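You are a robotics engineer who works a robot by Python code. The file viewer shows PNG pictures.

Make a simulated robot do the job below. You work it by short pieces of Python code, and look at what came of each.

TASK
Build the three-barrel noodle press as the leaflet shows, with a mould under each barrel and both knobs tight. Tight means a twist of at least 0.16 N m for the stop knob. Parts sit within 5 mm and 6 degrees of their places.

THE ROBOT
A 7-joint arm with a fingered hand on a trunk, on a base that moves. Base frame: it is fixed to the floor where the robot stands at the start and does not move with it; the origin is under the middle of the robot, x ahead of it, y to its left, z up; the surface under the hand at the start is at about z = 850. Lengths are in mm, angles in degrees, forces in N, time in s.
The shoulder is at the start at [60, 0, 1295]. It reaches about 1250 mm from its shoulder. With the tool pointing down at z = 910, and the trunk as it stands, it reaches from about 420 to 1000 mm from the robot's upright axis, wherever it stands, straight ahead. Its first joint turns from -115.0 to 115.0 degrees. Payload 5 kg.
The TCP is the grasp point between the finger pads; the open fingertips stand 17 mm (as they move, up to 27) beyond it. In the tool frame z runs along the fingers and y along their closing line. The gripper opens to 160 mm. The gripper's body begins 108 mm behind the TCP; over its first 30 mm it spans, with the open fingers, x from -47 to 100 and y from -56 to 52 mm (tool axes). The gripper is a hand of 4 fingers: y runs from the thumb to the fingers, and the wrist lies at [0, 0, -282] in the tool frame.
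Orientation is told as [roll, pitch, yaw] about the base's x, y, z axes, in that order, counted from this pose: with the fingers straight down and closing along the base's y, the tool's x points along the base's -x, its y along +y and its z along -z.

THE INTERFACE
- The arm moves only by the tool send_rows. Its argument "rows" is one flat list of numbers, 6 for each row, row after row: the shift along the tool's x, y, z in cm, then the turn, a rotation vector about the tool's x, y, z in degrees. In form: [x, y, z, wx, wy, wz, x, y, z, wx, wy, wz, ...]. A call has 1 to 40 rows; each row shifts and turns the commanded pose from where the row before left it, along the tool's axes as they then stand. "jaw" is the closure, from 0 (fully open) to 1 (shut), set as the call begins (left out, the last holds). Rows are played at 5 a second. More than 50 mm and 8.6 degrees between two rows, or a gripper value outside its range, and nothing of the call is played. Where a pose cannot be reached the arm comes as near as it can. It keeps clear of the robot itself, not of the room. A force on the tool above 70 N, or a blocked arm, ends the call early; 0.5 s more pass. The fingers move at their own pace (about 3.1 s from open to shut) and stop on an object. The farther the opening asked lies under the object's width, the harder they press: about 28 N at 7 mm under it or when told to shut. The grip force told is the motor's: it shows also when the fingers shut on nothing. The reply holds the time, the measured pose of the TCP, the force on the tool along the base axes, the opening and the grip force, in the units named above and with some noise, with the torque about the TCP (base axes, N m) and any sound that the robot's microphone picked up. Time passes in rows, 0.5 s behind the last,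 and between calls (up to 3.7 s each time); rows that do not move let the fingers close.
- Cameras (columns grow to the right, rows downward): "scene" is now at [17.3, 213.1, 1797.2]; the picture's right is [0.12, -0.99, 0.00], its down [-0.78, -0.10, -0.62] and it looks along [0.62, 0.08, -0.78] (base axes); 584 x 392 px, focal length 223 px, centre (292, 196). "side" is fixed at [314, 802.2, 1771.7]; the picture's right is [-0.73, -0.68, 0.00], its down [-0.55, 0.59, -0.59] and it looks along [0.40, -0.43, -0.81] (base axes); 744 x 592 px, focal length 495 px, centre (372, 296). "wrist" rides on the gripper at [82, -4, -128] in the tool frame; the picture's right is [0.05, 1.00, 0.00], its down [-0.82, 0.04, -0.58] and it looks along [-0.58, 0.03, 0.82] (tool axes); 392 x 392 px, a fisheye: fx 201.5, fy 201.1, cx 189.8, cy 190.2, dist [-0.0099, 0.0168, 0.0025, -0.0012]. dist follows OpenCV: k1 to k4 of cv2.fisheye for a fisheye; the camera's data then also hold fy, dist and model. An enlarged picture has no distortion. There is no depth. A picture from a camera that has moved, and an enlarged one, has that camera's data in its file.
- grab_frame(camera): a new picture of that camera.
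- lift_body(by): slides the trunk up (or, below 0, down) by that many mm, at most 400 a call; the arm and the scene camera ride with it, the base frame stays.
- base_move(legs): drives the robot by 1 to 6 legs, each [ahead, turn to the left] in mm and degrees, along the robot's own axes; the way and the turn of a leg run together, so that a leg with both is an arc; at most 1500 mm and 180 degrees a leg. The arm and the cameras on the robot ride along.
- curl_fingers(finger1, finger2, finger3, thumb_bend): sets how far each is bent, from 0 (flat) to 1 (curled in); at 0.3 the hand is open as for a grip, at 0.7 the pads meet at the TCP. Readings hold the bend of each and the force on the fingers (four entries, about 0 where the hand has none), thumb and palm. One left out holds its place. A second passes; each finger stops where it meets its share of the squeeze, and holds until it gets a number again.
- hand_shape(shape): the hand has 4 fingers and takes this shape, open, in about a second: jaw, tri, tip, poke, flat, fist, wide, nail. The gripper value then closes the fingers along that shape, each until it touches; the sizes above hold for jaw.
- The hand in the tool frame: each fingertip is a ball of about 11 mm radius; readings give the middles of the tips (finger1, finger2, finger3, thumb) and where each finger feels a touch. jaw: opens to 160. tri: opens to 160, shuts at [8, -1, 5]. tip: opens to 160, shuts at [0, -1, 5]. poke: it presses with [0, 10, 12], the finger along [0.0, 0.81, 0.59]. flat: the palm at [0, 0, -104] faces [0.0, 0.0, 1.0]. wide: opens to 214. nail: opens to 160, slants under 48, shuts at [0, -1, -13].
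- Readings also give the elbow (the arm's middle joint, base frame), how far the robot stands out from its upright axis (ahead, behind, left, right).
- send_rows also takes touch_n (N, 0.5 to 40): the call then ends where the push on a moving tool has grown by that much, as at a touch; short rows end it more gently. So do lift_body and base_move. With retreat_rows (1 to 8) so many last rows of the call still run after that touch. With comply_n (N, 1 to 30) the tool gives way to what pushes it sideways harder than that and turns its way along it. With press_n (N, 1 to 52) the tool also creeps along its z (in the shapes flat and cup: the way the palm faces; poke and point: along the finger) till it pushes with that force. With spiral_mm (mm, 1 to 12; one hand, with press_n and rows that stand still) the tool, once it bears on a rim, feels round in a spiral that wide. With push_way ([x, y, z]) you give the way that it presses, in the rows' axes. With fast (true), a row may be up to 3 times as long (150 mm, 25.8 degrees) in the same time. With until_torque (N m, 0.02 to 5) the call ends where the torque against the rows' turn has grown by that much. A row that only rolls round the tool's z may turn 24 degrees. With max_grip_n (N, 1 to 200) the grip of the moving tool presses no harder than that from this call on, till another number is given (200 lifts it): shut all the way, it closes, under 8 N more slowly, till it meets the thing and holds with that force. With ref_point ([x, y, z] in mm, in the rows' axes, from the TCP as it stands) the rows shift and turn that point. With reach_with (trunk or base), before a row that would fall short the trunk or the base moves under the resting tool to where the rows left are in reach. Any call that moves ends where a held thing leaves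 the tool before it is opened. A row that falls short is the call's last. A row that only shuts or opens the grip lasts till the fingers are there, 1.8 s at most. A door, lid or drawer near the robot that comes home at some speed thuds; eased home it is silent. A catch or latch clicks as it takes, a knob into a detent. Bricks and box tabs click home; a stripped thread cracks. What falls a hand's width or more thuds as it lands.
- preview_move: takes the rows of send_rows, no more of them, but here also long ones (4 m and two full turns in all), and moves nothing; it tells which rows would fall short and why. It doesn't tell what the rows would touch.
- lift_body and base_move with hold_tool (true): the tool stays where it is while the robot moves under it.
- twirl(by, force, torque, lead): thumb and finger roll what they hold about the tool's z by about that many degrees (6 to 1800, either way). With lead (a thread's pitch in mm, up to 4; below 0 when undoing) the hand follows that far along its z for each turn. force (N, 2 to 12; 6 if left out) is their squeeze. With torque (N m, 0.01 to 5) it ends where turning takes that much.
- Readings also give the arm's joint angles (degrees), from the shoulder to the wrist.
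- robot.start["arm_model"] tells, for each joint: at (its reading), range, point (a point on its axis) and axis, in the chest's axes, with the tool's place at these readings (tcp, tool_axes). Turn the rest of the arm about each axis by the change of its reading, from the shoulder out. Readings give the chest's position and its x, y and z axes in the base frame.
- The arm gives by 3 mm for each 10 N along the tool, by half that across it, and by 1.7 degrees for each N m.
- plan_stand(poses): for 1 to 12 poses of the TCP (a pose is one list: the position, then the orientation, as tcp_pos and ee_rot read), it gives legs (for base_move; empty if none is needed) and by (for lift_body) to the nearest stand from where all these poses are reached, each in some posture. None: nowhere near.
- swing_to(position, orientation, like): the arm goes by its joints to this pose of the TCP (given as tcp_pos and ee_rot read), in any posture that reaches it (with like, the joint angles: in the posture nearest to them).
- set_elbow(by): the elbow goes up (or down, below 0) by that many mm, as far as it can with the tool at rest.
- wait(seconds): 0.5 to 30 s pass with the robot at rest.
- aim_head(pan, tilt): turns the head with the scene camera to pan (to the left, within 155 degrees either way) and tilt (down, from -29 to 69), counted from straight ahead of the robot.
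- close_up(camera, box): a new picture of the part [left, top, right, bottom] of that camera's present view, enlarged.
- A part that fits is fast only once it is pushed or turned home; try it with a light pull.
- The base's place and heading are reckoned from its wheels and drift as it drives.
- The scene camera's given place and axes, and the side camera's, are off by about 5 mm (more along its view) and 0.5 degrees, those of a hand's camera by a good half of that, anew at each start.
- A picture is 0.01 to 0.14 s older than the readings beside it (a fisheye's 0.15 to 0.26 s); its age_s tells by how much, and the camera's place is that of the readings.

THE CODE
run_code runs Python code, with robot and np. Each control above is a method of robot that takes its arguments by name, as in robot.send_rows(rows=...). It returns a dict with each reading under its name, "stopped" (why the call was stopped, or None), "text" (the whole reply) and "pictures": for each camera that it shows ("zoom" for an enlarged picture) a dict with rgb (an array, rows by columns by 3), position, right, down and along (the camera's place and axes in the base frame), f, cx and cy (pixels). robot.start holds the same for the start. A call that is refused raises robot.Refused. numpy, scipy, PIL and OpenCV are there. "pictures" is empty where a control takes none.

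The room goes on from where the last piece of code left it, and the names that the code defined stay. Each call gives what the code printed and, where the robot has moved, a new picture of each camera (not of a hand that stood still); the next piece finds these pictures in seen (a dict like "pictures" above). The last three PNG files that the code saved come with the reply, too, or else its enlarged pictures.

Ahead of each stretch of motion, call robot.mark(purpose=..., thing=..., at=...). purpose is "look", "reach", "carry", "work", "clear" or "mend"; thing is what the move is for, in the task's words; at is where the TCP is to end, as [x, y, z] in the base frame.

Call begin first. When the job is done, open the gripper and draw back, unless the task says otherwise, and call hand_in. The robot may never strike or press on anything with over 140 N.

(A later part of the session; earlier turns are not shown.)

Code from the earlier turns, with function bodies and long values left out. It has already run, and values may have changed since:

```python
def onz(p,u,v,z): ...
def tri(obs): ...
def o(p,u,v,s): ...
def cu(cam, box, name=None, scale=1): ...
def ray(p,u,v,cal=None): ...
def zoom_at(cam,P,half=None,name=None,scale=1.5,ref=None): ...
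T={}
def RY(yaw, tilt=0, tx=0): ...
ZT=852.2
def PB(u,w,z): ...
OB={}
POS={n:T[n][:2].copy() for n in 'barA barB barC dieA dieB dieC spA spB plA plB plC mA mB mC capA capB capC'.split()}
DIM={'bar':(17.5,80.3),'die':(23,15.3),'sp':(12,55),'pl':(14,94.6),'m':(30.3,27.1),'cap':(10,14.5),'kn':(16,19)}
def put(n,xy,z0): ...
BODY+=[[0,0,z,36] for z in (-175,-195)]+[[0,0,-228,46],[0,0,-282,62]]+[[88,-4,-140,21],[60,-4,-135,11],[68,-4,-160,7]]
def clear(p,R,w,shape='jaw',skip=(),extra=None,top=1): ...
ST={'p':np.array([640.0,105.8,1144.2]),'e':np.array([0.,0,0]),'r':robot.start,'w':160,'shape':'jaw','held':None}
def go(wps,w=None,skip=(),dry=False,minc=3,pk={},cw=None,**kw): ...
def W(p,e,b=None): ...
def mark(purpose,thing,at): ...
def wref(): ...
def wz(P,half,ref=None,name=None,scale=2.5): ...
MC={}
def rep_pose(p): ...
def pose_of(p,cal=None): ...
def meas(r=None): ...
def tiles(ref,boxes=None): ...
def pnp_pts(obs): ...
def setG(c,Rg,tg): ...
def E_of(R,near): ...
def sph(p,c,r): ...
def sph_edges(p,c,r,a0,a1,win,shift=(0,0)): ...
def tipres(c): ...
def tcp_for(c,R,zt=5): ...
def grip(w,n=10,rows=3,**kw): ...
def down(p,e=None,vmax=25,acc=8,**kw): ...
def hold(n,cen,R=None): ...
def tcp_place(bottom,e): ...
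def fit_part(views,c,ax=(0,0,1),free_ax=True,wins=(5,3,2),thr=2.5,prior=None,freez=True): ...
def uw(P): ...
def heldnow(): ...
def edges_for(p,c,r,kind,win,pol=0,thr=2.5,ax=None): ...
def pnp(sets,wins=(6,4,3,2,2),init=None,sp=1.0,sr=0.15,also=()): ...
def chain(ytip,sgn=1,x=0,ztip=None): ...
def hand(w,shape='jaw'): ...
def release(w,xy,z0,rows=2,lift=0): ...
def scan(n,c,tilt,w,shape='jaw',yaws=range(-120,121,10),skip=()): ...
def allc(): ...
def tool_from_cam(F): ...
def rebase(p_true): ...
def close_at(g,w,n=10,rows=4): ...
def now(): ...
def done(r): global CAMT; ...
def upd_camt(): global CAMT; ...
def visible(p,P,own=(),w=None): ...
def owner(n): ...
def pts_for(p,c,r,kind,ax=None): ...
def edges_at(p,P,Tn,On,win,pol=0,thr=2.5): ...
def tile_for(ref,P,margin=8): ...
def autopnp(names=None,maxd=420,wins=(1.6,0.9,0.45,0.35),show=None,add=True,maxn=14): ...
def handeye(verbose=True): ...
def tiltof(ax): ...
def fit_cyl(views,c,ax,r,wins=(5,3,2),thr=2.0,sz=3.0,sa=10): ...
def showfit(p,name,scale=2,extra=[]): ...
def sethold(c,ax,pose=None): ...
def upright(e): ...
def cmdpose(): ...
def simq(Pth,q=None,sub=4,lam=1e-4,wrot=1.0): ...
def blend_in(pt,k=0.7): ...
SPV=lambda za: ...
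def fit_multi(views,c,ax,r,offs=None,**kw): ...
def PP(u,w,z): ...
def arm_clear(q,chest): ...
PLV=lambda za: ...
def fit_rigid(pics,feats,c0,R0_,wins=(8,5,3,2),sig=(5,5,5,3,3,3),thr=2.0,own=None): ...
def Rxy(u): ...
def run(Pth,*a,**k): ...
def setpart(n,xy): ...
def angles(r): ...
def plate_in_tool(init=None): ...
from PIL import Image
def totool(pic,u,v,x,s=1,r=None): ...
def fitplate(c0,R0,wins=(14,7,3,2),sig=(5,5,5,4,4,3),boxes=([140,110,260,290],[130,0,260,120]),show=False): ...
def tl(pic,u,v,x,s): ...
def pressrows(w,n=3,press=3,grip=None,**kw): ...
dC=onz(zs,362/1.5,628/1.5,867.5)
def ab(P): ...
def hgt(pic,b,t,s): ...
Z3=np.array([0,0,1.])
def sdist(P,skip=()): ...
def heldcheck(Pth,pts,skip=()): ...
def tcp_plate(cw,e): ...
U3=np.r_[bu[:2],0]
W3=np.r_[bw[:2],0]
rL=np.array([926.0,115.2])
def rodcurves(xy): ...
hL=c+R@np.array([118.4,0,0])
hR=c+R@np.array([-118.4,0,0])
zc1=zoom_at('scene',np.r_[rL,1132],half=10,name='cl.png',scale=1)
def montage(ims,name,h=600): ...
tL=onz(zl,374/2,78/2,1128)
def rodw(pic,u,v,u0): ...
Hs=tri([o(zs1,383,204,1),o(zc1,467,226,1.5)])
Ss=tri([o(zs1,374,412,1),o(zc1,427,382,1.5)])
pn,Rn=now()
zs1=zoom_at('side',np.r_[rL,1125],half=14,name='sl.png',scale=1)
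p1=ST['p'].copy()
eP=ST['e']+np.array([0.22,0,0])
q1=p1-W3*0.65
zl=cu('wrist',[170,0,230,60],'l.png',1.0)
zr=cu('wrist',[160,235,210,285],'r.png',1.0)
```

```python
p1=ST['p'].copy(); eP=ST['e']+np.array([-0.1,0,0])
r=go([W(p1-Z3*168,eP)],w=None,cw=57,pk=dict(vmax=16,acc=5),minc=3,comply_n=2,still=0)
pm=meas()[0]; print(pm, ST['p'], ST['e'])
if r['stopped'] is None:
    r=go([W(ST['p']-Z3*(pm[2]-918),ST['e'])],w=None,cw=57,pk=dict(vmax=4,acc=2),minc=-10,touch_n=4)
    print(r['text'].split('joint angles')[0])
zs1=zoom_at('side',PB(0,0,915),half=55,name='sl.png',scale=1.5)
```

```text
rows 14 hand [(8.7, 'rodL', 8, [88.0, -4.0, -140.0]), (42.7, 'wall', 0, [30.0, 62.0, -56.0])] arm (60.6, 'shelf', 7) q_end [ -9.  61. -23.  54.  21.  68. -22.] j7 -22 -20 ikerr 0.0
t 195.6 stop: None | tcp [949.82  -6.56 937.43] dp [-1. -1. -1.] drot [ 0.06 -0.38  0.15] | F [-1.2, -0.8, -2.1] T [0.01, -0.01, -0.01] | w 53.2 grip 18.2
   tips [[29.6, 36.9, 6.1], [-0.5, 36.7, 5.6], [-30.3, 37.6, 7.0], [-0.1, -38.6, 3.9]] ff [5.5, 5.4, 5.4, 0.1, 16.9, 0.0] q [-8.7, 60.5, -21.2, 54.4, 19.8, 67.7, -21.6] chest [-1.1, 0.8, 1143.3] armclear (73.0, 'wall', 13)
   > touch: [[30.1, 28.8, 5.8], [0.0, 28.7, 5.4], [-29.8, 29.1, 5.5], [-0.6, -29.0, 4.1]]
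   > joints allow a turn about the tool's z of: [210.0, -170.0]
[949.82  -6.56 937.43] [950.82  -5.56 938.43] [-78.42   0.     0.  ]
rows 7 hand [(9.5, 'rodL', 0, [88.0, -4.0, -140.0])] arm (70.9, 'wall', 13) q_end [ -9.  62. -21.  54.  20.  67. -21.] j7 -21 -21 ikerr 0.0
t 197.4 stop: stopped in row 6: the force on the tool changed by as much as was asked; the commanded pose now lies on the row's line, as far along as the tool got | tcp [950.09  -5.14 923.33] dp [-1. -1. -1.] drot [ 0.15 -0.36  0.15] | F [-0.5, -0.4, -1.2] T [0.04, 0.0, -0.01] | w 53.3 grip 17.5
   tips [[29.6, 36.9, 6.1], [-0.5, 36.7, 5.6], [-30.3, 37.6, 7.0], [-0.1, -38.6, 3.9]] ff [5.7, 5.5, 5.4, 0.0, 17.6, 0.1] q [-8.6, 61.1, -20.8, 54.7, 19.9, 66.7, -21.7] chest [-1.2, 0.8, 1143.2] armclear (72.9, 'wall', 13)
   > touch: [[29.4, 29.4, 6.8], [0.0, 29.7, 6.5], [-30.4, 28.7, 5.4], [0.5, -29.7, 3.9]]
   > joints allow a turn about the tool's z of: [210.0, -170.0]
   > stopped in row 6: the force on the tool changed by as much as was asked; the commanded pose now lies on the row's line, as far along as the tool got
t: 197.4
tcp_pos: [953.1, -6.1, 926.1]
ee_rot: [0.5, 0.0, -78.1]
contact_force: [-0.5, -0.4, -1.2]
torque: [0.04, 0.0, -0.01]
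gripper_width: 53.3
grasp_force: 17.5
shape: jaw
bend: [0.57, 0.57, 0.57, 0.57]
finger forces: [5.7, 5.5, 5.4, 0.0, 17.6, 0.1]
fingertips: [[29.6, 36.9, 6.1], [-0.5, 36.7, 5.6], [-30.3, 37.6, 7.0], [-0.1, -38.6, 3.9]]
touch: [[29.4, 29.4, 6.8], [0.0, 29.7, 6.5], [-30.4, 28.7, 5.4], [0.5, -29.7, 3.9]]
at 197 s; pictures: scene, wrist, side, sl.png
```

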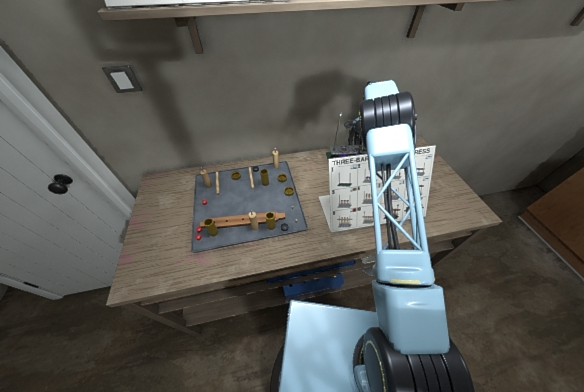

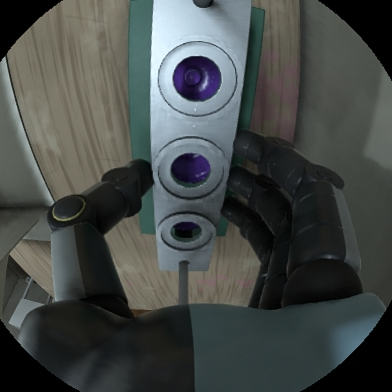

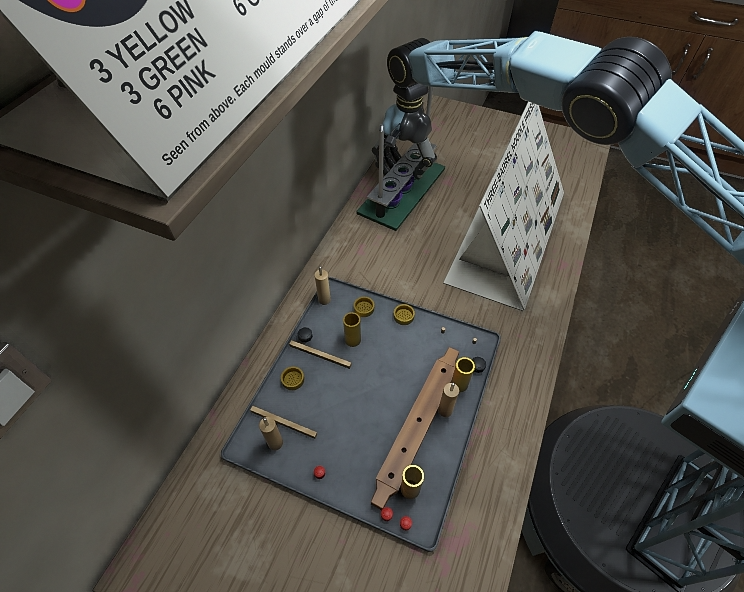

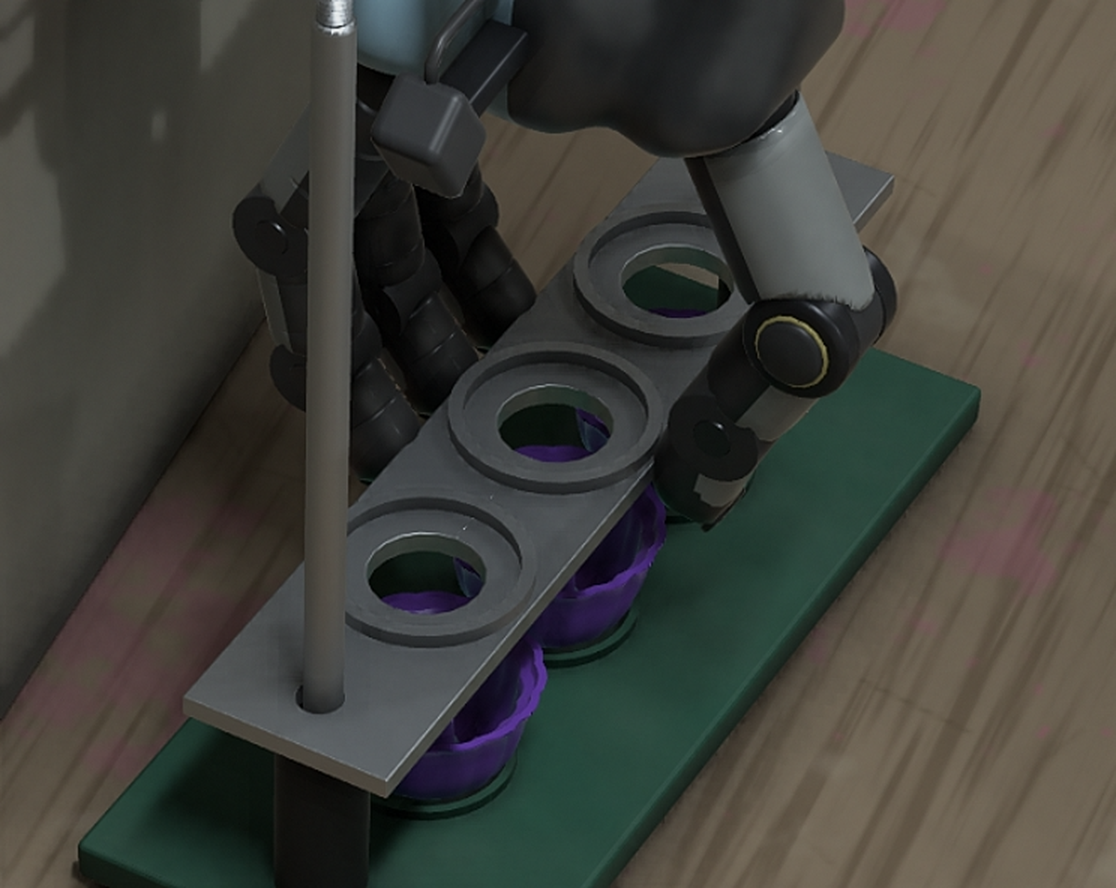

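```python
def sidefit(n,xy,z0=None):
    k=n[:-1]; r_,h_=DIM[k]; z0=ZT if z0 is None else z0
    zs=zoom_at('side',np.r_[xy[:2],z0+h_/2],half=max(16,h_*0.3),name='_z.png',scale=1)
    if k=='die': V=[(zs,'c',15.3,23,'all'),(zs,'c',15.3,19.6,'all'),(zs,'c',0.3,23,'near')]
    if k=='bar': V=[(zs,'c',80.3,17.52,'all'),(zs,'c',80.3,14.75,'all'),(zs,'s',20,75,17.52)]
    if k=='pl': V=[(zs,'c',94.6,13.96,'all'),(zs,'s',20,90,13.96)]
    if k=='cap': V=[(zs,'c',12.5,9.9,'far'),(zs,'c',0.3,10,'near')]
    if k=='kn': V=[(zs,'c',17,15.5,'far'),(zs,'c',0.5,15.5,'near')]
    c_,a_=fit_multi(V,np.r_[xy[:2],z0],(0,0,1),r_,sz=0.01,sa=0.01); return c_
POS['dieC']=dC[:2].copy()
for n in ['dieA','dieB','dieC','barA','barB','barC','plA','plB','plC','capA','capB','capC']:
    print(n,OB[n][1],end=' '); c_=sidefit(n,OB[n][1])
    if n=='dieC':
        put(n,c_[:2],ZT); POS[n]=c_[:2].copy(); T[n][:2]=c_[:2]; MC[n+'.i']=(T[n][:3].copy(),19.6,'all'); MC[n+'.o']=(T[n][:3].copy(),23,'all')
print(MC['dieA.i'],MC['dieA.o'],MC['dieC.o'])
import os; os.remove('_z.png')
```

```text
dieA [757.89 354.45] cyl [756.81 355.5  854.4 ] uw [ 387.8  -117.74  854.4 ] tilt(u,w) [-0.  0.] med 0.26 217 223 [90, 90, 43] sd [0.02 0.02 0.01 0.01 0.01]
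dieB [678.23 309.62] cyl [677.31 310.8  854.4 ] uw [ 359.91 -204.58  854.4 ] tilt(u,w) [-0.  0.] med 0.22 219 229 [90, 90, 49] sd [0.02 0.02 0.01 0.01 0.01]
dieC [743.32 581.39] cyl [742.34 582.19 854.4 ] uw [612.81 -86.59 854.4 ] tilt(u,w) [-0.  0.] med 0.24 227 229 [90, 90, 49] sd [0.02 0.01 0.01 0.01 0.01]
barA [719.67 429.82] cyl [719.74 429.99 852.2 ] uw [ 468.2  -139.16  852.2 ] tilt(u,w) [-0. -0.] med 0.26 238 240 [90, 90, 60] sd [0.02 0.02 0.01 0.01 0.01]
barB [487.51 357.83] cyl [487.45 357.97 852.2 ] uw [ 444.09 -381.17  852.2 ] tilt(u,w) [ 0. -0.] med 0.16 238 240 [90, 90, 60] sd [0.02 0.02 0.01 0.01 0.01]
barC [428.32 582.46] cyl [427.97 583.1  854.4 ] uw [ 676.56 -394.43  854.4 ] tilt(u,w) [-0. -0.] med 0.2 233 240 [90, 90, 60] sd [0.02 0.02 0.01 0.01 0.01]
plA [840.27 398.39] cyl [840.24 398.39 852.2 ] uw [413.15 -27.42 852.2 ] tilt(u,w) [-0. -0.] med 0.23 141 145 [85, 60] sd [0.04 0.03 0.01 0.01 0.01]
plB [473.48 422.72] cyl [473.1  423.91 854.4 ] uw [ 511.56 -382.04  854.4 ] tilt(u,w) [-0. -0.] med 0.23 139 150 [90, 60] sd [0.02 0.03 0.01 0.01 0.01]
plC [668.9  691.87] cyl [668.03 692.69 854.4 ] uw [ 735.94 -137.3   854.4 ] tilt(u,w) [-0.01 -0.  ] med 0.34 128 144 [84, 60] sd [0.03 0.02 0.01 0.01 0.01]
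capA [396.26 633.11] cyl [396.11 633.52 854.4 ] uw [ 732.33 -415.56  854.4 ] tilt(u,w) [-0.  0.] med 0.36 87 98 [49, 49] sd [0.02 0.02 0.01 0.01 0.01]
capB [430.04 644.41] cyl [429.79 644.79 854.4 ] uw [ 736.65 -380.31  854.4 ] tilt(u,w) [-0.  0.] med 0.35 82 98 [49, 49] sd [0.02 0.02 0.01 0.01 0.01]
capC [567.05 674.21] cyl [566.6  674.55 854.4 ] uw [ 738.44 -240.31  854.4 ] tilt(u,w) [-0.  0.] med 0.42 71 98 [49, 49] sd [0.02 0.02 0.01 0.01 0.01]
(array([757.89, 354.45, 867.54]), 19.6, 'all') (array([757.89, 354.45, 867.54]), 23.04, 'all') (array([742.34, 582.19, 867.5 ]), 23, 'all')
at 197 s; pictures: 616_zoom.png, 618_zoom.png, 620_zoom.png
```

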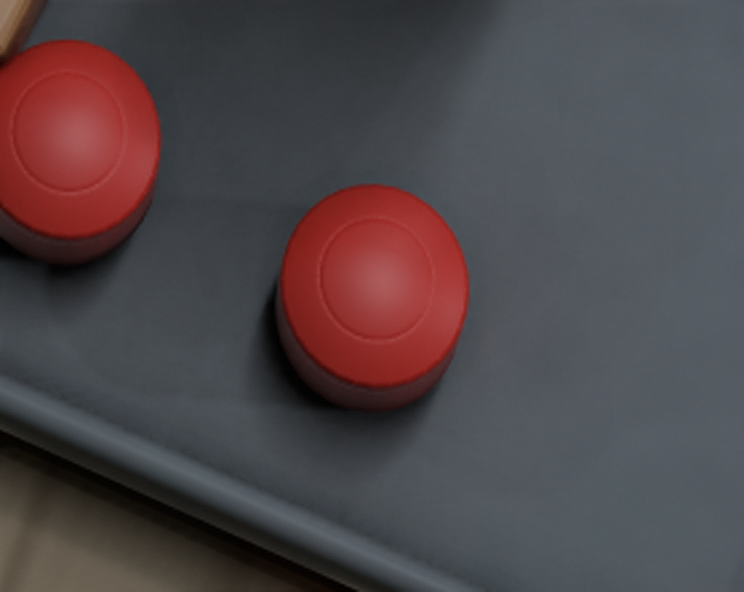

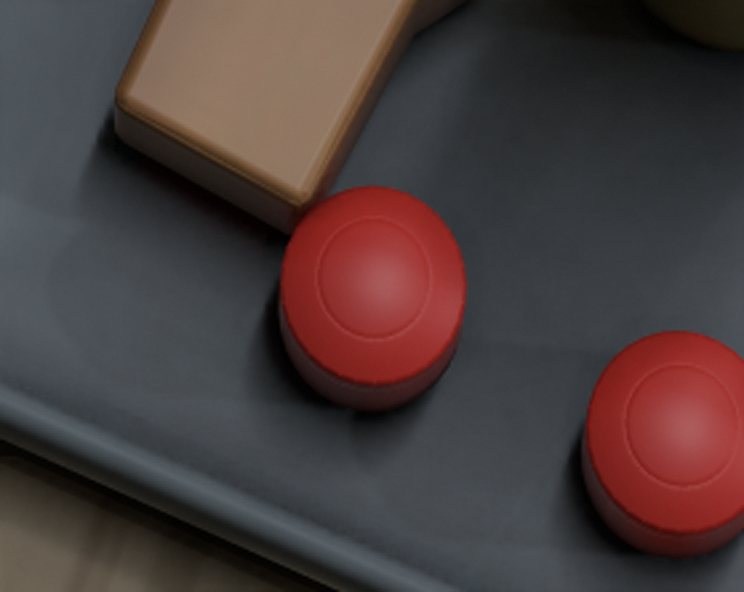

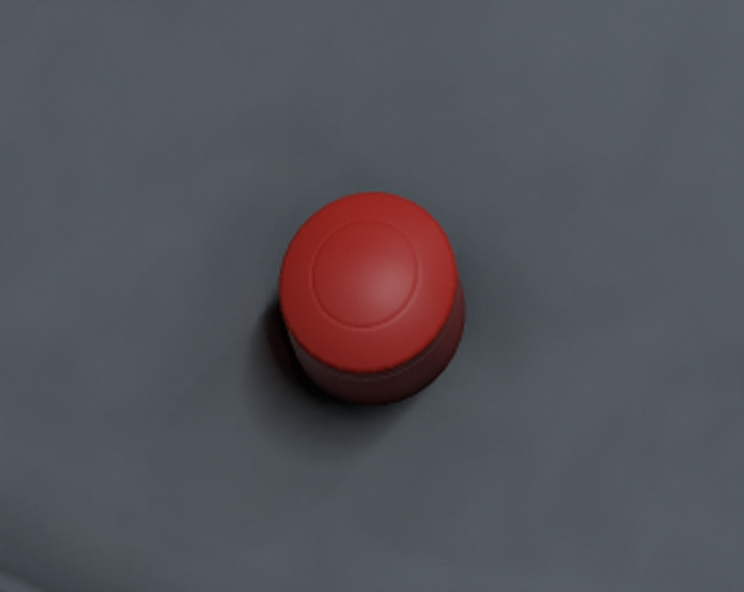

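```python
n='dieC'; xy=np.array([743.4,581.2]); put(n,xy,ZT); POS[n]=xy.copy(); T[n][:2]=xy; MC[n+'.i']=(T[n][:3].copy(),19.6,'all'); MC[n+'.o']=(T[n][:3].copy(),23.04,'all')
RP=np.array([U3,-W3,[0,0,1.]]).T   # plate axes: x = left, z = up
print(np.linalg.det(RP))
OB['plateP']=('b',PB(0,0,918.2),RP,np.array([135,28.5,3.]))
for n in ['dieA','dieB','dieC']: scan(n,np.r_[POS[n][:2],ZT+14.5],3.5,60,yaws=range(-180,121,15))
def scanst(u,z,w,yaws,tilts,tx=0,skip=('plateP','base','table')):
    for tl_ in tilts:
        s=''
        for y in yaws:
            R=RY(y,tl_,tx); m=min(clear(tcp_for(PB(u,0,z+dz),R),R,w,'jaw',skip=skip) for dz in (0,10,25)); s+=f'{y}:{m[0]:.0f}{m[1] if m[0]<6 else ""} '
        print('u',u,'tilt',tl_,s)
scanst(-66.2,921.2+14.5,56,range(-100,-55,5),(0,3,5))
scanst(0,921.2+14.5,56,range(-100,-45,5),(0,3,5))
scanst(66.2,921.2+14.5,56,range(75,125,5),(0,3,5))
scanst(0,921.2+14.5,56,range(75,125,5),(0,3,5))
```

```text
0.9999999973682728
dieA 3.5 jaw -180:-11rim0 -165:-9rim0 -150:-14barA -135:-7rim0 -120:-7rim0 -105:-7rim0 -90:-6plA -75:2rim0 -60:3plA -45:-2plA -30:0plA -15:-9barA 0:-18barA 15:-8rim0 30:-9barA 45:-14barA 60:-10barA 75:3barA 90:2dieB 105:6plA 120:-2plA 
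dieB 3.5 jaw -180:-9rim0 -165:-9rim0 -150:-11rim0 -135:-9rim0 -120:-9rim0 -105:-3rim0 -90:-7rim0 -75:-7rim0 -60:-1rim0 -45:1rim0 -30:-7rim0 -15:-9rim0 0:-9rim0 15:-9rim0 30:-9rim0 45:-9rim0 60:-9rim0 75:-5rim0 90:4rim0 105:-5rim0 120:-11rim0 
dieC 3.5 jaw -180:0wall -165:-4wall -150:-2rim3 -135:-10rim3 -120:-11rim3 -105:-11rim3 -90:-11rim3 -75:-8rim3 -60:-7rim3 -45:-7rim3 -30:-7rim3 -15:-7rim3 0:-6rim3 15:2rim3 30:9 45:12 60:5rim3 75:-2rim3 90:-6rim3 105:-8rim3 120:-8rim3 
u -66.2 tilt 0 -100:-5rodR -95:-5rodR -90:-3rodR -85:-2rodR -80:-3rodR -75:-2rodR -70:-2rodR -65:-4rodR -60:-5rodR 
u -66.2 tilt 3 -100:1rodR -95:2rodR -90:3rodR -85:4rodR -80:4rodR -75:4rodR -70:5rodR -65:3rodR -60:1rodR 
u -66.2 tilt 5 -100:5rodR -95:6 -90:8 -85:9 -80:8 -75:8 -70:9 -65:7 -60:6rodR 
u 0 tilt 0 -100:20 -95:14 -90:9 -85:5rodL -80:4rodL -75:6 -70:10 -65:15 -60:22 -55:29 -50:34 
u 0 tilt 3 -100:17 -95:9 -90:3rodL -85:-2rodL -80:-3rodL -75:-1rodL -70:4rodL -65:11 -60:18 -55:26 -50:32 
u 0 tilt 5 -100:15 -95:7 -90:-0rodL -85:-6rodL -80:-8rodL -75:-5rodL -70:1rodL -65:8 -60:17 -55:25 -50:31 
u 66.2 tilt 0 75:-6rodL 80:-5rodL 85:-5rodL 90:-3rodL 95:-2rodL 100:-3rodL 105:-2rodL 110:-2rodL 115:-4rodL 120:-5rodL 
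u 66.2 tilt 3 75:-0rodL 80:1rodL 85:2rodL 90:3rodL 95:4rodL 100:4rodL 105:4rodL 110:5rodL 115:3rodL 120:1rodL 
u 66.2 tilt 5 75:4rodL 80:5rodL 85:6 90:8 95:9 100:8 105:8 110:9 115:7 120:6rodL 
u 0 tilt 0 75:27 80:20 85:14 90:9 95:5rodR 100:4rodR 105:6 110:10 115:15 120:22 
u 0 tilt 3 75:25 80:17 85:9 90:3rodR 95:-2rodR 100:-3rodR 105:-1rodR 110:4rodR 115:11 120:18 
u 0 tilt 5 75:24 80:15 85:7 90:-0rodR 95:-6rodR 100:-8rodR 105:-5rodR 110:1rodR 115:8 120:17
at 197 s; pictures: none, as the robot has not moved
```

```python
def scan2(n,c,w,yaws,tilts,txs=(0,),skip=(),dzs=(0,15,35,60),top=6):
    out=[]
    for y in yaws:
        for tl_ in tilts:
            for tx in txs:
                R=RY(y,tl_,tx); m=min(clear(tcp_for(np.array(c)+[0,0,dz],R),R,w,'jaw',skip=(n,n+'pin','table','base','plateP')+tuple(skip)) for dz in dzs)
                out.append((m[0],y,tl_,tx,m[1],m[2]))
    out.sort(reverse=True)
    for o_ in out[:top]: print(n,o_)
scan2('dieA',np.r_[POS['dieA'][:2],ZT+14.5],55,range(-90,-40,3),(4,))
scan2('dieB',np.r_[POS['dieB'][:2],ZT+14.5],55,range(78,110,2),(4,))
scan2('dieC',np.r_[POS['dieC'][:2],ZT+14.5],55,range(20,80,4),(0,))
for k in ['rim0','rim3']: print(k,OB[k])
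print(np.array(chain(40,1,0)))
print(np.array(BODY).round())
```

```text
dieA (4.7, -57, 4, 0, 'plA', [0.0, 62.0, -56.0])
dieA (4.4, -54, 4, 0, 'plA', [-30.0, 62.0, -56.0])
dieA (3.6, -72, 4, 0, 'plA', [0.0, 62.0, -56.0])
dieA (3.5, -60, 4, 0, 'plA', [0.0, 62.0, -56.0])
dieA (2.8, -69, 4, 0, 'plA', [0.0, 62.0, -56.0])
dieA (2.7, -63, 4, 0, 'plA', [0.0, 62.0, -56.0])
dieB (4.9, 90, 4, 0, 'rim0', [0.0, -41.0, 4.0])
dieB (4.4, 92, 4, 0, 'rim0', [30.0, 38.0, 6.0])
dieB (3.6, 88, 4, 0, 'rim0', [0.0, -41.0, 4.0])
dieB (2.8, 94, 4, 0, 'rim0', [30.0, 38.0, 6.0])
dieB (2.4, 86, 4, 0, 'rim0', [0.0, -41.0, 4.0])
dieB (1.3, 96, 4, 0, 'rim0', [30.0, 38.0, 6.0])
dieC (14.0, 44, 0, 0, 'stick1', [0.0, -46.0, -7.0])
dieC (13.6, 48, 0, 0, 'rim3', [0.0, -41.0, 4.0])
dieC (13.0, 40, 0, 0, 'stick1', [0.0, -46.0, -7.0])
dieC (12.1, 36, 0, 0, 'stick1', [0.0, -46.0, -7.0])
dieC (11.5, 32, 0, 0, 'stick1', [0.0, -46.0, -7.0])
dieC (11.2, 52, 0, 0, 'rim3', [0.0, -41.0, 4.0])
rim0 ('b', array([685.7 , 273.35, 857.  ]), array([[-0.94,  0.35,  0.  ],
       [-0.35, -0.94,  0.  ],
       [ 0.  ,  0.  ,  1.  ]]), array([206.99,   5.  ,   6.5 ]))
rim3 ('b', array([803.5 , 562.75, 857.  ]), array([[ 0.33,  0.94,  0.  ],
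       [-0.94,  0.33,  0.  ],
       [ 0.  , -0.  ,  1.  ]]), array([229.91,   5.  ,   6.5 ]))
[[   0.     40.   -108.     13.5 ]
 [   0.     44.54  -97.6    13.5 ]
 [   0.     49.07  -87.2    13.5 ]
 [   0.     53.61  -76.8    13.5 ]
 [   0.     58.14  -66.4    13.5 ]
 [   0.     62.68  -56.     14.  ]
 [   0.     60.55  -46.     14.  ]
 [   0.     58.42  -36.     14.  ]
 [   0.     56.28  -26.     14.  ]
 [   0.     54.15  -16.     12.5 ]
 [   0.     47.08   -5.     12.5 ]
 [   0.     40.      6.     11.  ]
 [   5.5    39.     17.5     2.  ]
 [  -5.5    39.     17.5     2.  ]]
[[ -38.  -45. -155.   12.]
 [ -38.  -45. -143.   12.]
 [ -38.  -45. -132.   12.]
 [ -38.  -45. -120.   12.]
 [ -38.  -30. -155.   12.]
 [ -38.  -30. -143.   12.]
 [ -38.  -30. -132.   12.]
 [ -38.  -30. -120.   12.]
 [ -38.  -15. -155.   12.]
 [ -38.  -15. -143.   12.]
 [ -38.  -15. -132.   12.]
 [ -38.  -15. -120.   12.]
 [ -38.   -0. -155.   12.]
 [ -38.   -0. -143.   12.]
 [ -38.   -0. -132.   12.]
 [ -38.   -0. -120.   12.]
 [ -38.   14. -155.   12.]
 [ -38.   14. -143.   12.]
 [ -38.   14. -132.   12.]
 [ -38.   14. -120.   12.]
 [ -38.   29. -155.   12.]
 [ -38.   29. -143.   12.]
 [ -38.   29. -132.   12.]
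 [ -38.   29. -120.   12.]
 [ -38.   44. -155.   12.]
 [ -38.   44. -143.   12.]
 [ -38.   44. -132.   12.]
 [ -38.   44. -120.   12.]
 [ -25.  -45. -155.   12.]
 [ -25.  -45. -143.   12.]
 [ -25.  -45. -132.   12.]
 [ -25.  -45. -120.   12.]
 [ -25.  -30. -120.   12.]
 [ -25.  -15. -120.   12.]
 [ -25.   -0. -120.   12.]
 [ -25.   14. -120.   12.]
 [ -25.   29. -120.   12.]
 [ -25.   44. -155.   12.]
 [ -25.   44. -143.   12.]
 [ -25.   44. -132.   12.]
 [ -25.   44. -120.   12.]
 [ -13.  -45. -155.   12.]
 [ -13.  -45. -143.   12.]
 [ -13.  -45. -132.   12.]
 [ -13.  -45. -120.   12.]
 [ -13.  -30. -120.   12.]
 [ -13.  -15. -120.   12.]
 [ -13.   -0. -120.   12.]
 [ -13.   14. -120.   12.]
 [ -13.   29. -120.   12.]
 [ -13.   44. -155.   12.]
 [ -13.   44. -143.   12.]
 [ -13.   44. -132.   12.]
 [ -13.   44. -120.   12.]
 [   0.  -45. -155.   12.]
 [   0.  -45. -143.   12.]
 [   0.  -45. -132.   12.]
 [   0.  -45. -120.   12.]
 [   0.  -30. -120.   12.]
 [   0.  -15. -120.   12.]
 [   0.   -0. -120.   12.]
 [   0.   14. -120.   12.]
 [   0.   29. -120.   12.]
 [   0.   44. -155.   12.]
 [   0.   44. -143.   12.]
 [   0.   44. -132.   12.]
 [   0.   44. -120.   12.]
 [  13.  -45. -155.   12.]
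 [  13.  -45. -143.   12.]
 [  13.  -45. -132.   12.]
 [  13.  -45. -120.   12.]
 [  13.  -30. -120.   12.]
 [  13.  -15. -120.   12.]
 [  13.   -0. -120.   12.]
 [  13.   14. -120.   12.]
 [  13.   29. -120.   12.]
 [  13.   44. -155.   12.]
 [  13.   44. -143.   12.]
 [  13.   44. -132.   12.]
 [  13.   44. -120.   12.]
 [  25.  -45. -155.   12.]
 [  25.  -45. -143.   12.]
 [  25.  -45. -132.   12.]
 [  25.  -45. -120.   12.]
 [  25.  -30. -120.   12.]
 [  25.  -15. -120.   12.]
 [  25.   -0. -120.   12.]
 [  25.   14. -120.   12.]
 [  25.   29. -120.   12.]
 [  25.   44. -155.   12.]
 [  25.   44. -143.   12.]
 [  25.   44. -132.   12.]
 [  25.   44. -120.   12.]
 [  38.  -45. -155.   12.]
 [  38.  -45. -143.   12.]
 [  38.  -45. -132.   12.]
 [  38.  -45. -120.   12.]
 [  38.  -30. -155.   12.]
 [  38.  -30. -143.   12.]
 [  38.  -30. -132.   12.]
 [  38.  -30. -120.   12.]
 [  38.  -15. -155.   12.]
 [  38.  -15. -143.   12.]
 [  38.  -15. -132.   12.]
 [  38.  -15. -120.   12.]
 [  38.   -0. -155.   12.]
 [  38.   -0. -143.   12.]
 [  38.   -0. -132.   12.]
 [  38.   -0. -120.   12.]
 [  38.   14. -155.   12.]
 [  38.   14. -143.   12.]
 [  38.   14. -132.   12.]
 [  38.   14. -120.   12.]
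 [  38.   29. -155.   12.]
 [  38.   29. -143.   12.]
 [  38.   29. -132.   12.]
 [  38.   29. -120.   12.]
 [  38.   44. -155.   12.]
 [  38.   44. -143.   12.]
 [  38.   44. -132.   12.]
 [  38.   44. -120.   12.]
 [   0.    0. -175.   36.]
 [   0.    0. -195.   36.]
 [   0.    0. -228.   46.]
 [   0.    0. -282.   62.]
 [  88.   -4. -140.   21.]
 [  60.   -4. -135.   11.]
 [  68.   -4. -160.    7.]]
at 197 s; pictures: none, as the robot has not moved
```

```python
def wz(P,rad,name='_w.png',scale=1,k=1.3):
    ref=wref(); t=pose_of(ref)[1]; half=max(20,k*rad*201/np.linalg.norm(np.array(P)-t))
    return zoom_at('wrist',np.array(P,float),half=half,name=name,scale=scale)
XY=[np.zeros(3)]+[s*np.eye(3)[i]*2.2 for i in range(2) for s in (1,-1)]
def views(k,z,held=False):
    if k=='die': return [(z,'c',15.3,23.04,[(-60,60),(120,240)] if held else 'all'),(z,'c',15.3,19.6,'all'),(z,'c',0.3,23,[(-55,55)])]
    if k=='bar': return [(z,'c',80.3,17.52,[(-60,60),(120,240)] if held else 'all'),(z,'c',80.3,14.75,'all'),(z,'s',5,45 if held else 75,17.52),(z,'c',0.3,17.52,[(-60,60)])]
def seepart(n,c0,ax=(0,0,1),held=False,show=None,**kw):
    k=n[:-1]; r_,h_=DIM[k]; z=wz(np.array(c0)+np.array(ax)*h_*0.55,max(r_,h_*0.5))
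    c_,a_=fit_multi(views(k,z,held),np.array(c0,float),ax,r_,**kw)
    pn,Rn=now(); print('   in tool',np.round((c_-pn)@Rn,2),'axis',np.round(np.degrees((Rn.T@a_)[:2]),2))
    if show: showfit(z,show)
    return c_,a_,pn,Rn
mark('clear','metal plate',PB(-5,-115,975))
r=run([np.r_[ST['p'],ST['e']]],w=72,quiet=True); print(r['gripper_width'])
eA=np.array([-70,4,-2.]); gA=np.r_[POS['dieA'][:2],ZT+20.6]; gA[:2]-=(RY(*eA)@np.array([0,-0.5,5]))[:2]
mark('reach','die',gA+Z3*30)
p1=ST['p'].copy()
wps=[W(p1+Z3*42,ST['e'],18),W(PB(0,-120,985),(-78,0,0),60),W(PB(270,-132,990),(-73,3,-2),70),W(gA+Z3*85-W3*6,eA,40),W(gA+Z3*30,eA)]
go(wps,w=56,cw=66,skip=('plateP',),dry=True,pk=dict(vmax=45,acc=11))
go(wps[:1],w=72,dry=True)
```

```text
71.7
rows 17 hand [(5.9, 'plA', 16, [0.0, 62.0, -46.0]), (8.1, 'rodL', 0, [88.0, -4.0, -140.0]), (16.5, 'leafback', 5, [0.0, -66.0, -57.0]), (42.4, 'plApin', 12, [30.0, 56.0, -16.0])] arm (70.2, 'wall', 13) q_end [-41.  49. -21.  83.  15.  49.  -2.] j7 -25 -2 ikerr 0.0001
rows 3 hand [(7.2, 'plateP', 0, [0.0, -49.0, 4.0]), (8.1, 'rodL', 0, [88.0, -4.0, -140.0])] arm (70.2, 'wall', 13) q_end [ -9.  59. -21.  53.  19.  71. -21.] j7 -21 -21 ikerr 0.0001
at 199 s; pictures: scene, wrist, side
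```

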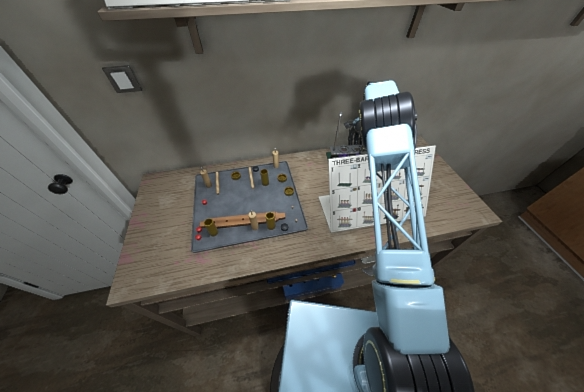

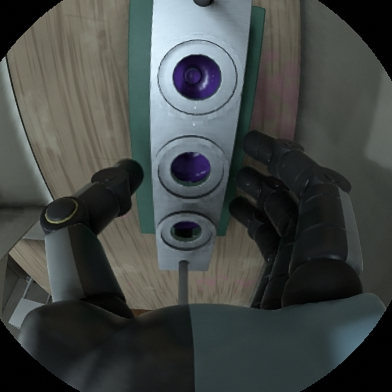

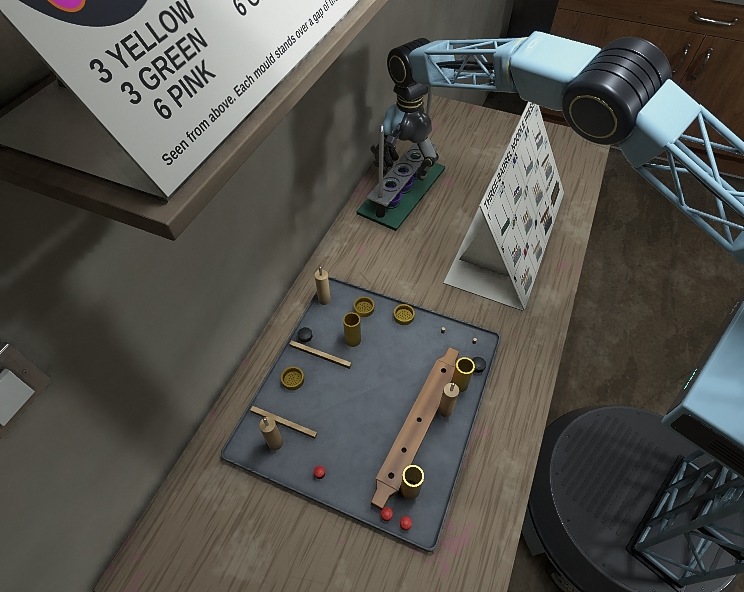

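```python
PK=dict(vmax=45,acc=11)
r=go(wps,w=64,cw=66,skip=('plateP',),pk=PK,still=2)
cA,aA,pn,Rn=seepart('dieA',np.r_[POS['dieA'][:2],ZT],sa=0.3,show='fit.png')
```

```text
rows 17 hand [(5.9, 'plA', 16, [0.0, 62.0, -46.0]), (8.1, 'rodL', 0, [88.0, -4.0, -140.0]), (16.5, 'leafback', 5, [0.0, -66.0, -57.0]), (42.4, 'plApin', 12, [30.0, 56.0, -16.0])] arm (70.2, 'wall', 13) q_end [-41.  49. -21.  83.  15.  49.  -2.] j7 -25 -2 ikerr 0.0001
t 202.7 stop: None | tcp [754.93 354.47 901.6 ] dp [-3.15 -0.42 -1.2 ] drot [ 0.13 -0.37 -0.14] | F [0.3, 0.1, -0.3] T [-0.02, -0.02, 0.01] | w 63.8 grip 0.1
   tips [[29.8, 43.3, 6.1], [-0.3, 41.5, 5.4], [-30.7, 43.5, 6.5], [0.3, -43.8, 4.4]] ff [0.1, 0.0, 0.1, 0.0, 0.0, 0.0] q [-41.2, 48.7, -20.1, 83.6, 14.3, 48.5, -1.7] chest [-1.3, 1.0, 1142.9] armclear (150.5, 'wall', 13)
   > mean force: [-0.04, 0.28, -0.07]
   > joints allow a turn about the tool's z of: [200.0, -210.0]
cyl [757.6  353.87 854.03] uw [ 386.05 -117.29  854.03] tilt(u,w) [-0.13  0.22] med 0.26 204 217 [90, 90, 37] sd [0.05 0.08 0.12 0.14 0.13]
   in tool [ 3.05 -2.04 49.34] axis [-4.22  2.5 ]
at 203 s; pictures: scene, wrist, side, _w.png, fit.png
```

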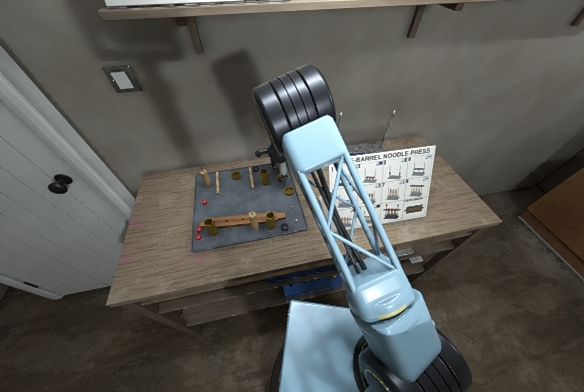

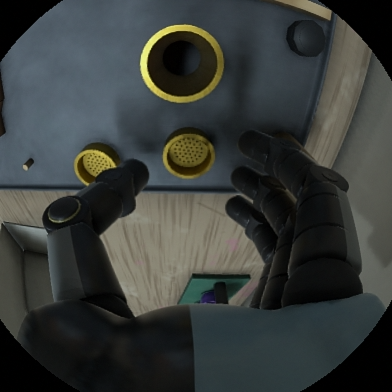

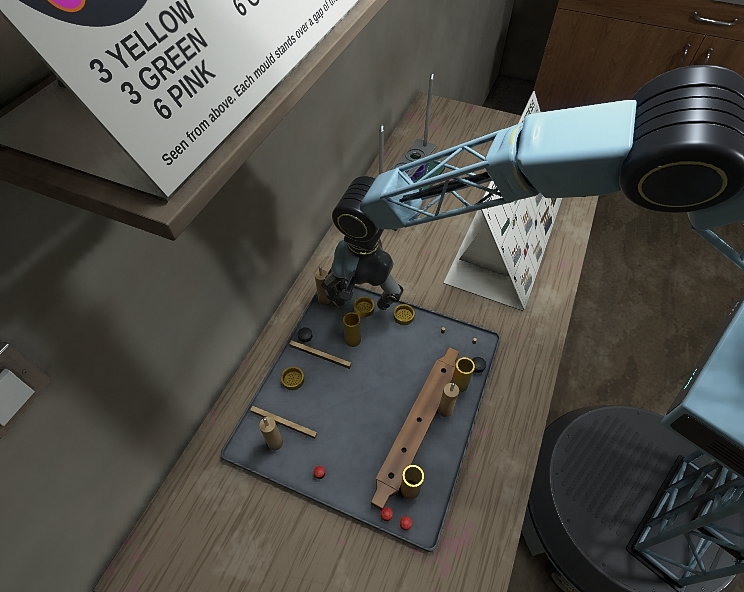

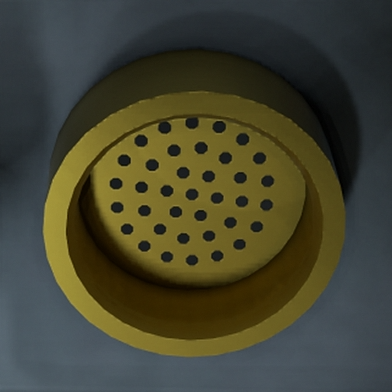

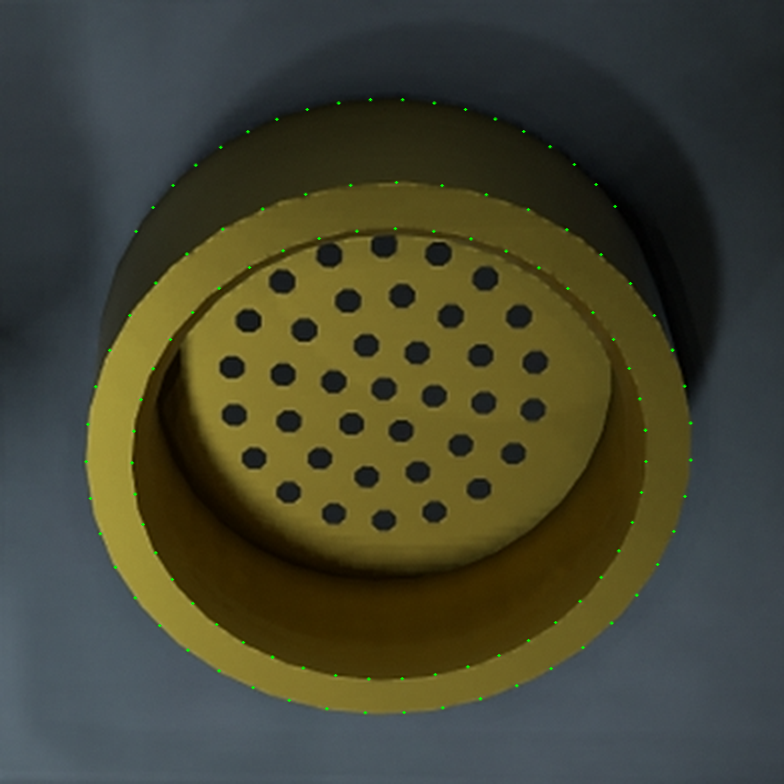

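```python
def correct(cfit,cmodel,pn,k=0.75):
    pt=pn+(np.array(cmodel)-cfit); d=pt-ST['p']; print('true-cmd',np.round(d,2)); ST['p']=ST['p']+k*d; return pt
correct(cA,np.r_[POS['dieA'][:2],ZT],pn)
mark('reach','die',gA)
r=go([W(gA,eA)],w=55,skip=('dieA',),minc=-1,pk=dict(vmax=14,acc=5),still=1)
cA,aA,pn,Rn=seepart('dieA',np.r_[POS['dieA'][:2],ZT],sa=0.3,held=True)
```

```text
true-cmd [-0.3   0.   -1.13]
rows 5 hand [(-0.0, 'table', 4, [36.0, 37.0, 18.0]), (5.1, 'plA', 2, [0.0, 62.0, -56.0])] arm (146.1, 'wall', 13) q_end [-41.  51. -19.  83.  15.  47.  -2.] j7 -2 -2 ikerr 0.0
t 204.3 stop: None | tcp [756.86 353.59 873.9 ] dp [-1.21 -1.3   1.1 ] drot [ 0.12 -0.06 -0.26] | F [0.7, 0.7, 3.5] T [-0.02, 0.09, -0.03] | w 54.1 grip 0.0
   tips [[29.8, 38.8, 6.0], [-0.8, 37.4, 6.7], [-29.9, 37.1, 5.6], [0.5, -39.3, 4.4]] ff [0.0, 0.0, 0.1, 0.0, 2.9, 0.0] q [-40.6, 50.8, -19.3, 83.6, 14.7, 46.5, -1.9] chest [-1.4, 1.0, 1142.9] armclear (149.4, 'wall', 13)
   > touch: [-, -, -, [7.7, -44.1, 18.6]]
   > joints allow a turn about the tool's z of: [200.0, -220.0]
cyl [756.96 353.98 851.86] uw [ 386.29 -117.9   851.86] tilt(u,w) [-0.2  0.1] med 0.21 179 205 [82, 86, 37] sd [0.05 0.08 0.11 0.13 0.13]
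   in tool [ 1.87 -1.52 21.47] axis [-4.17  2.38]
at 204 s; pictures: scene, wrist, side, _w.png
```

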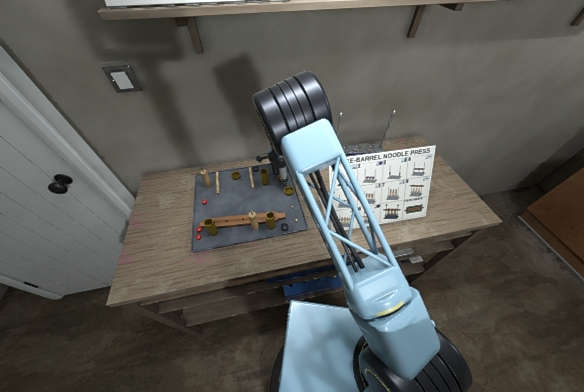

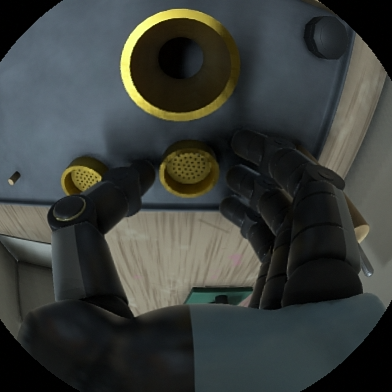

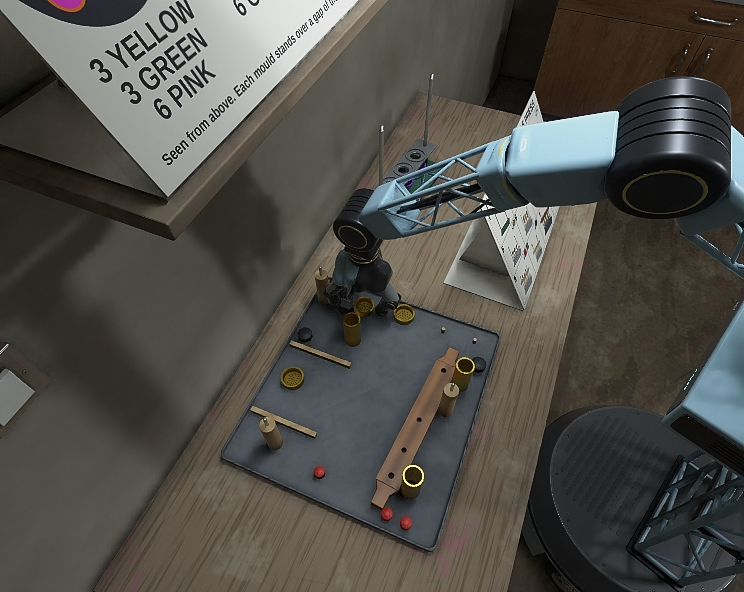

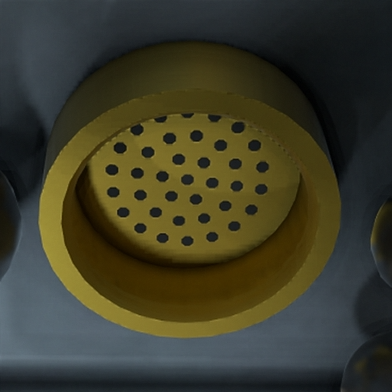

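```python
r=grip(36,n=7,rows=4)
if r['grasp_force']>3:
    mark('carry','die',PB(-66.2,0,943))
    hold('dieA',np.r_[POS['dieA'][:2],ZT])
    r=go([W(ST['p']+Z3*16,eA)],skip=('table',),minc=-1,cw=46,pk=dict(vmax=10,acc=4),still=1)
    pn,Rn=now()
    cA,aA,pn,Rn=seepart('dieA',pn+Rn@np.array([1.5,-1,21.5]),held=True,show='fit.png'); sethold(cA,aA,(pn,Rn))
```

```text
t 206.2 stop: None | tcp [756.56 352.99 872.5 ] dp [-1.52 -1.89 -0.3 ] drot [ 0.03 -0.09 -0.26] | F [-1.0, -0.2, 3.0] T [0.01, 0.11, 0.03] | w 39.1 grip 6.8
   tips [[29.7, 27.1, 6.2], [-0.5, 31.4, 6.2], [-29.8, 25.8, 5.8], [0.2, -31.8, 4.3]] ff [0.0, 4.0, 0.1, 0.0, 6.9, 0.0] q [-40.6, 50.7, -19.3, 83.7, 14.6, 46.4, -1.9] chest [-1.5, 0.9, 1142.9] armclear (150.0, 'wall', 13)
   > mean force: [-0.78, -0.07, 2.85]
   > touch: [-, [-0.3, 23.9, 5.8], -, [3.4, -26.9, 9.7]]
   > joints allow a turn about the tool's z of: [200.0, -220.0]
rows 4 hand [(6.0, 'plA', 0, [0.0, 61.0, -56.0])] arm (146.2, 'wall', 13) q_end [-41.  50. -20.  83.  14.  48.  -2.] j7 -2 -2 ikerr 0.0
t 207.4 stop: None | tcp [758.3  355.07 887.6 ] dp [ 0.22  0.19 -1.2 ] drot [ 0.09 -0.28 -0.25] | F [-0.2, 1.0, -0.8] T [0.0, 0.01, -0.01] | w 38.5 grip 6.9
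   tips [[29.7, 27.1, 6.2], [0.4, 32.2, 7.1], [-29.8, 25.8, 5.8], [0.2, -31.8, 4.3]] ff [0.0, 4.3, 0.1, 0.1, 4.2, 0.0] q [-40.7, 49.7, -19.6, 83.5, 14.2, 47.4, -1.6] chest [-1.2, 1.0, 1142.9] armclear (149.0, 'wall', 13)
   > touch: [-, [0.2, 23.8, 5.3], -, [0.3, -20.7, 4.3]]
   > joints allow a turn about the tool's z of: [200.0, -210.0]
cyl [759.2  355.29 867.92] uw [ 387.13 -115.44  867.92] tilt(u,w) [0.77 1.7 ] med 0.24 193 208 [82, 89, 37] sd [0.05 0.08 0.11 0.14 0.13]
   in tool [ 2.26  0.32 20.84] axis [-3.57  4.06]
at 207 s; pictures: scene, wrist, side, _w.png, fit.png
```

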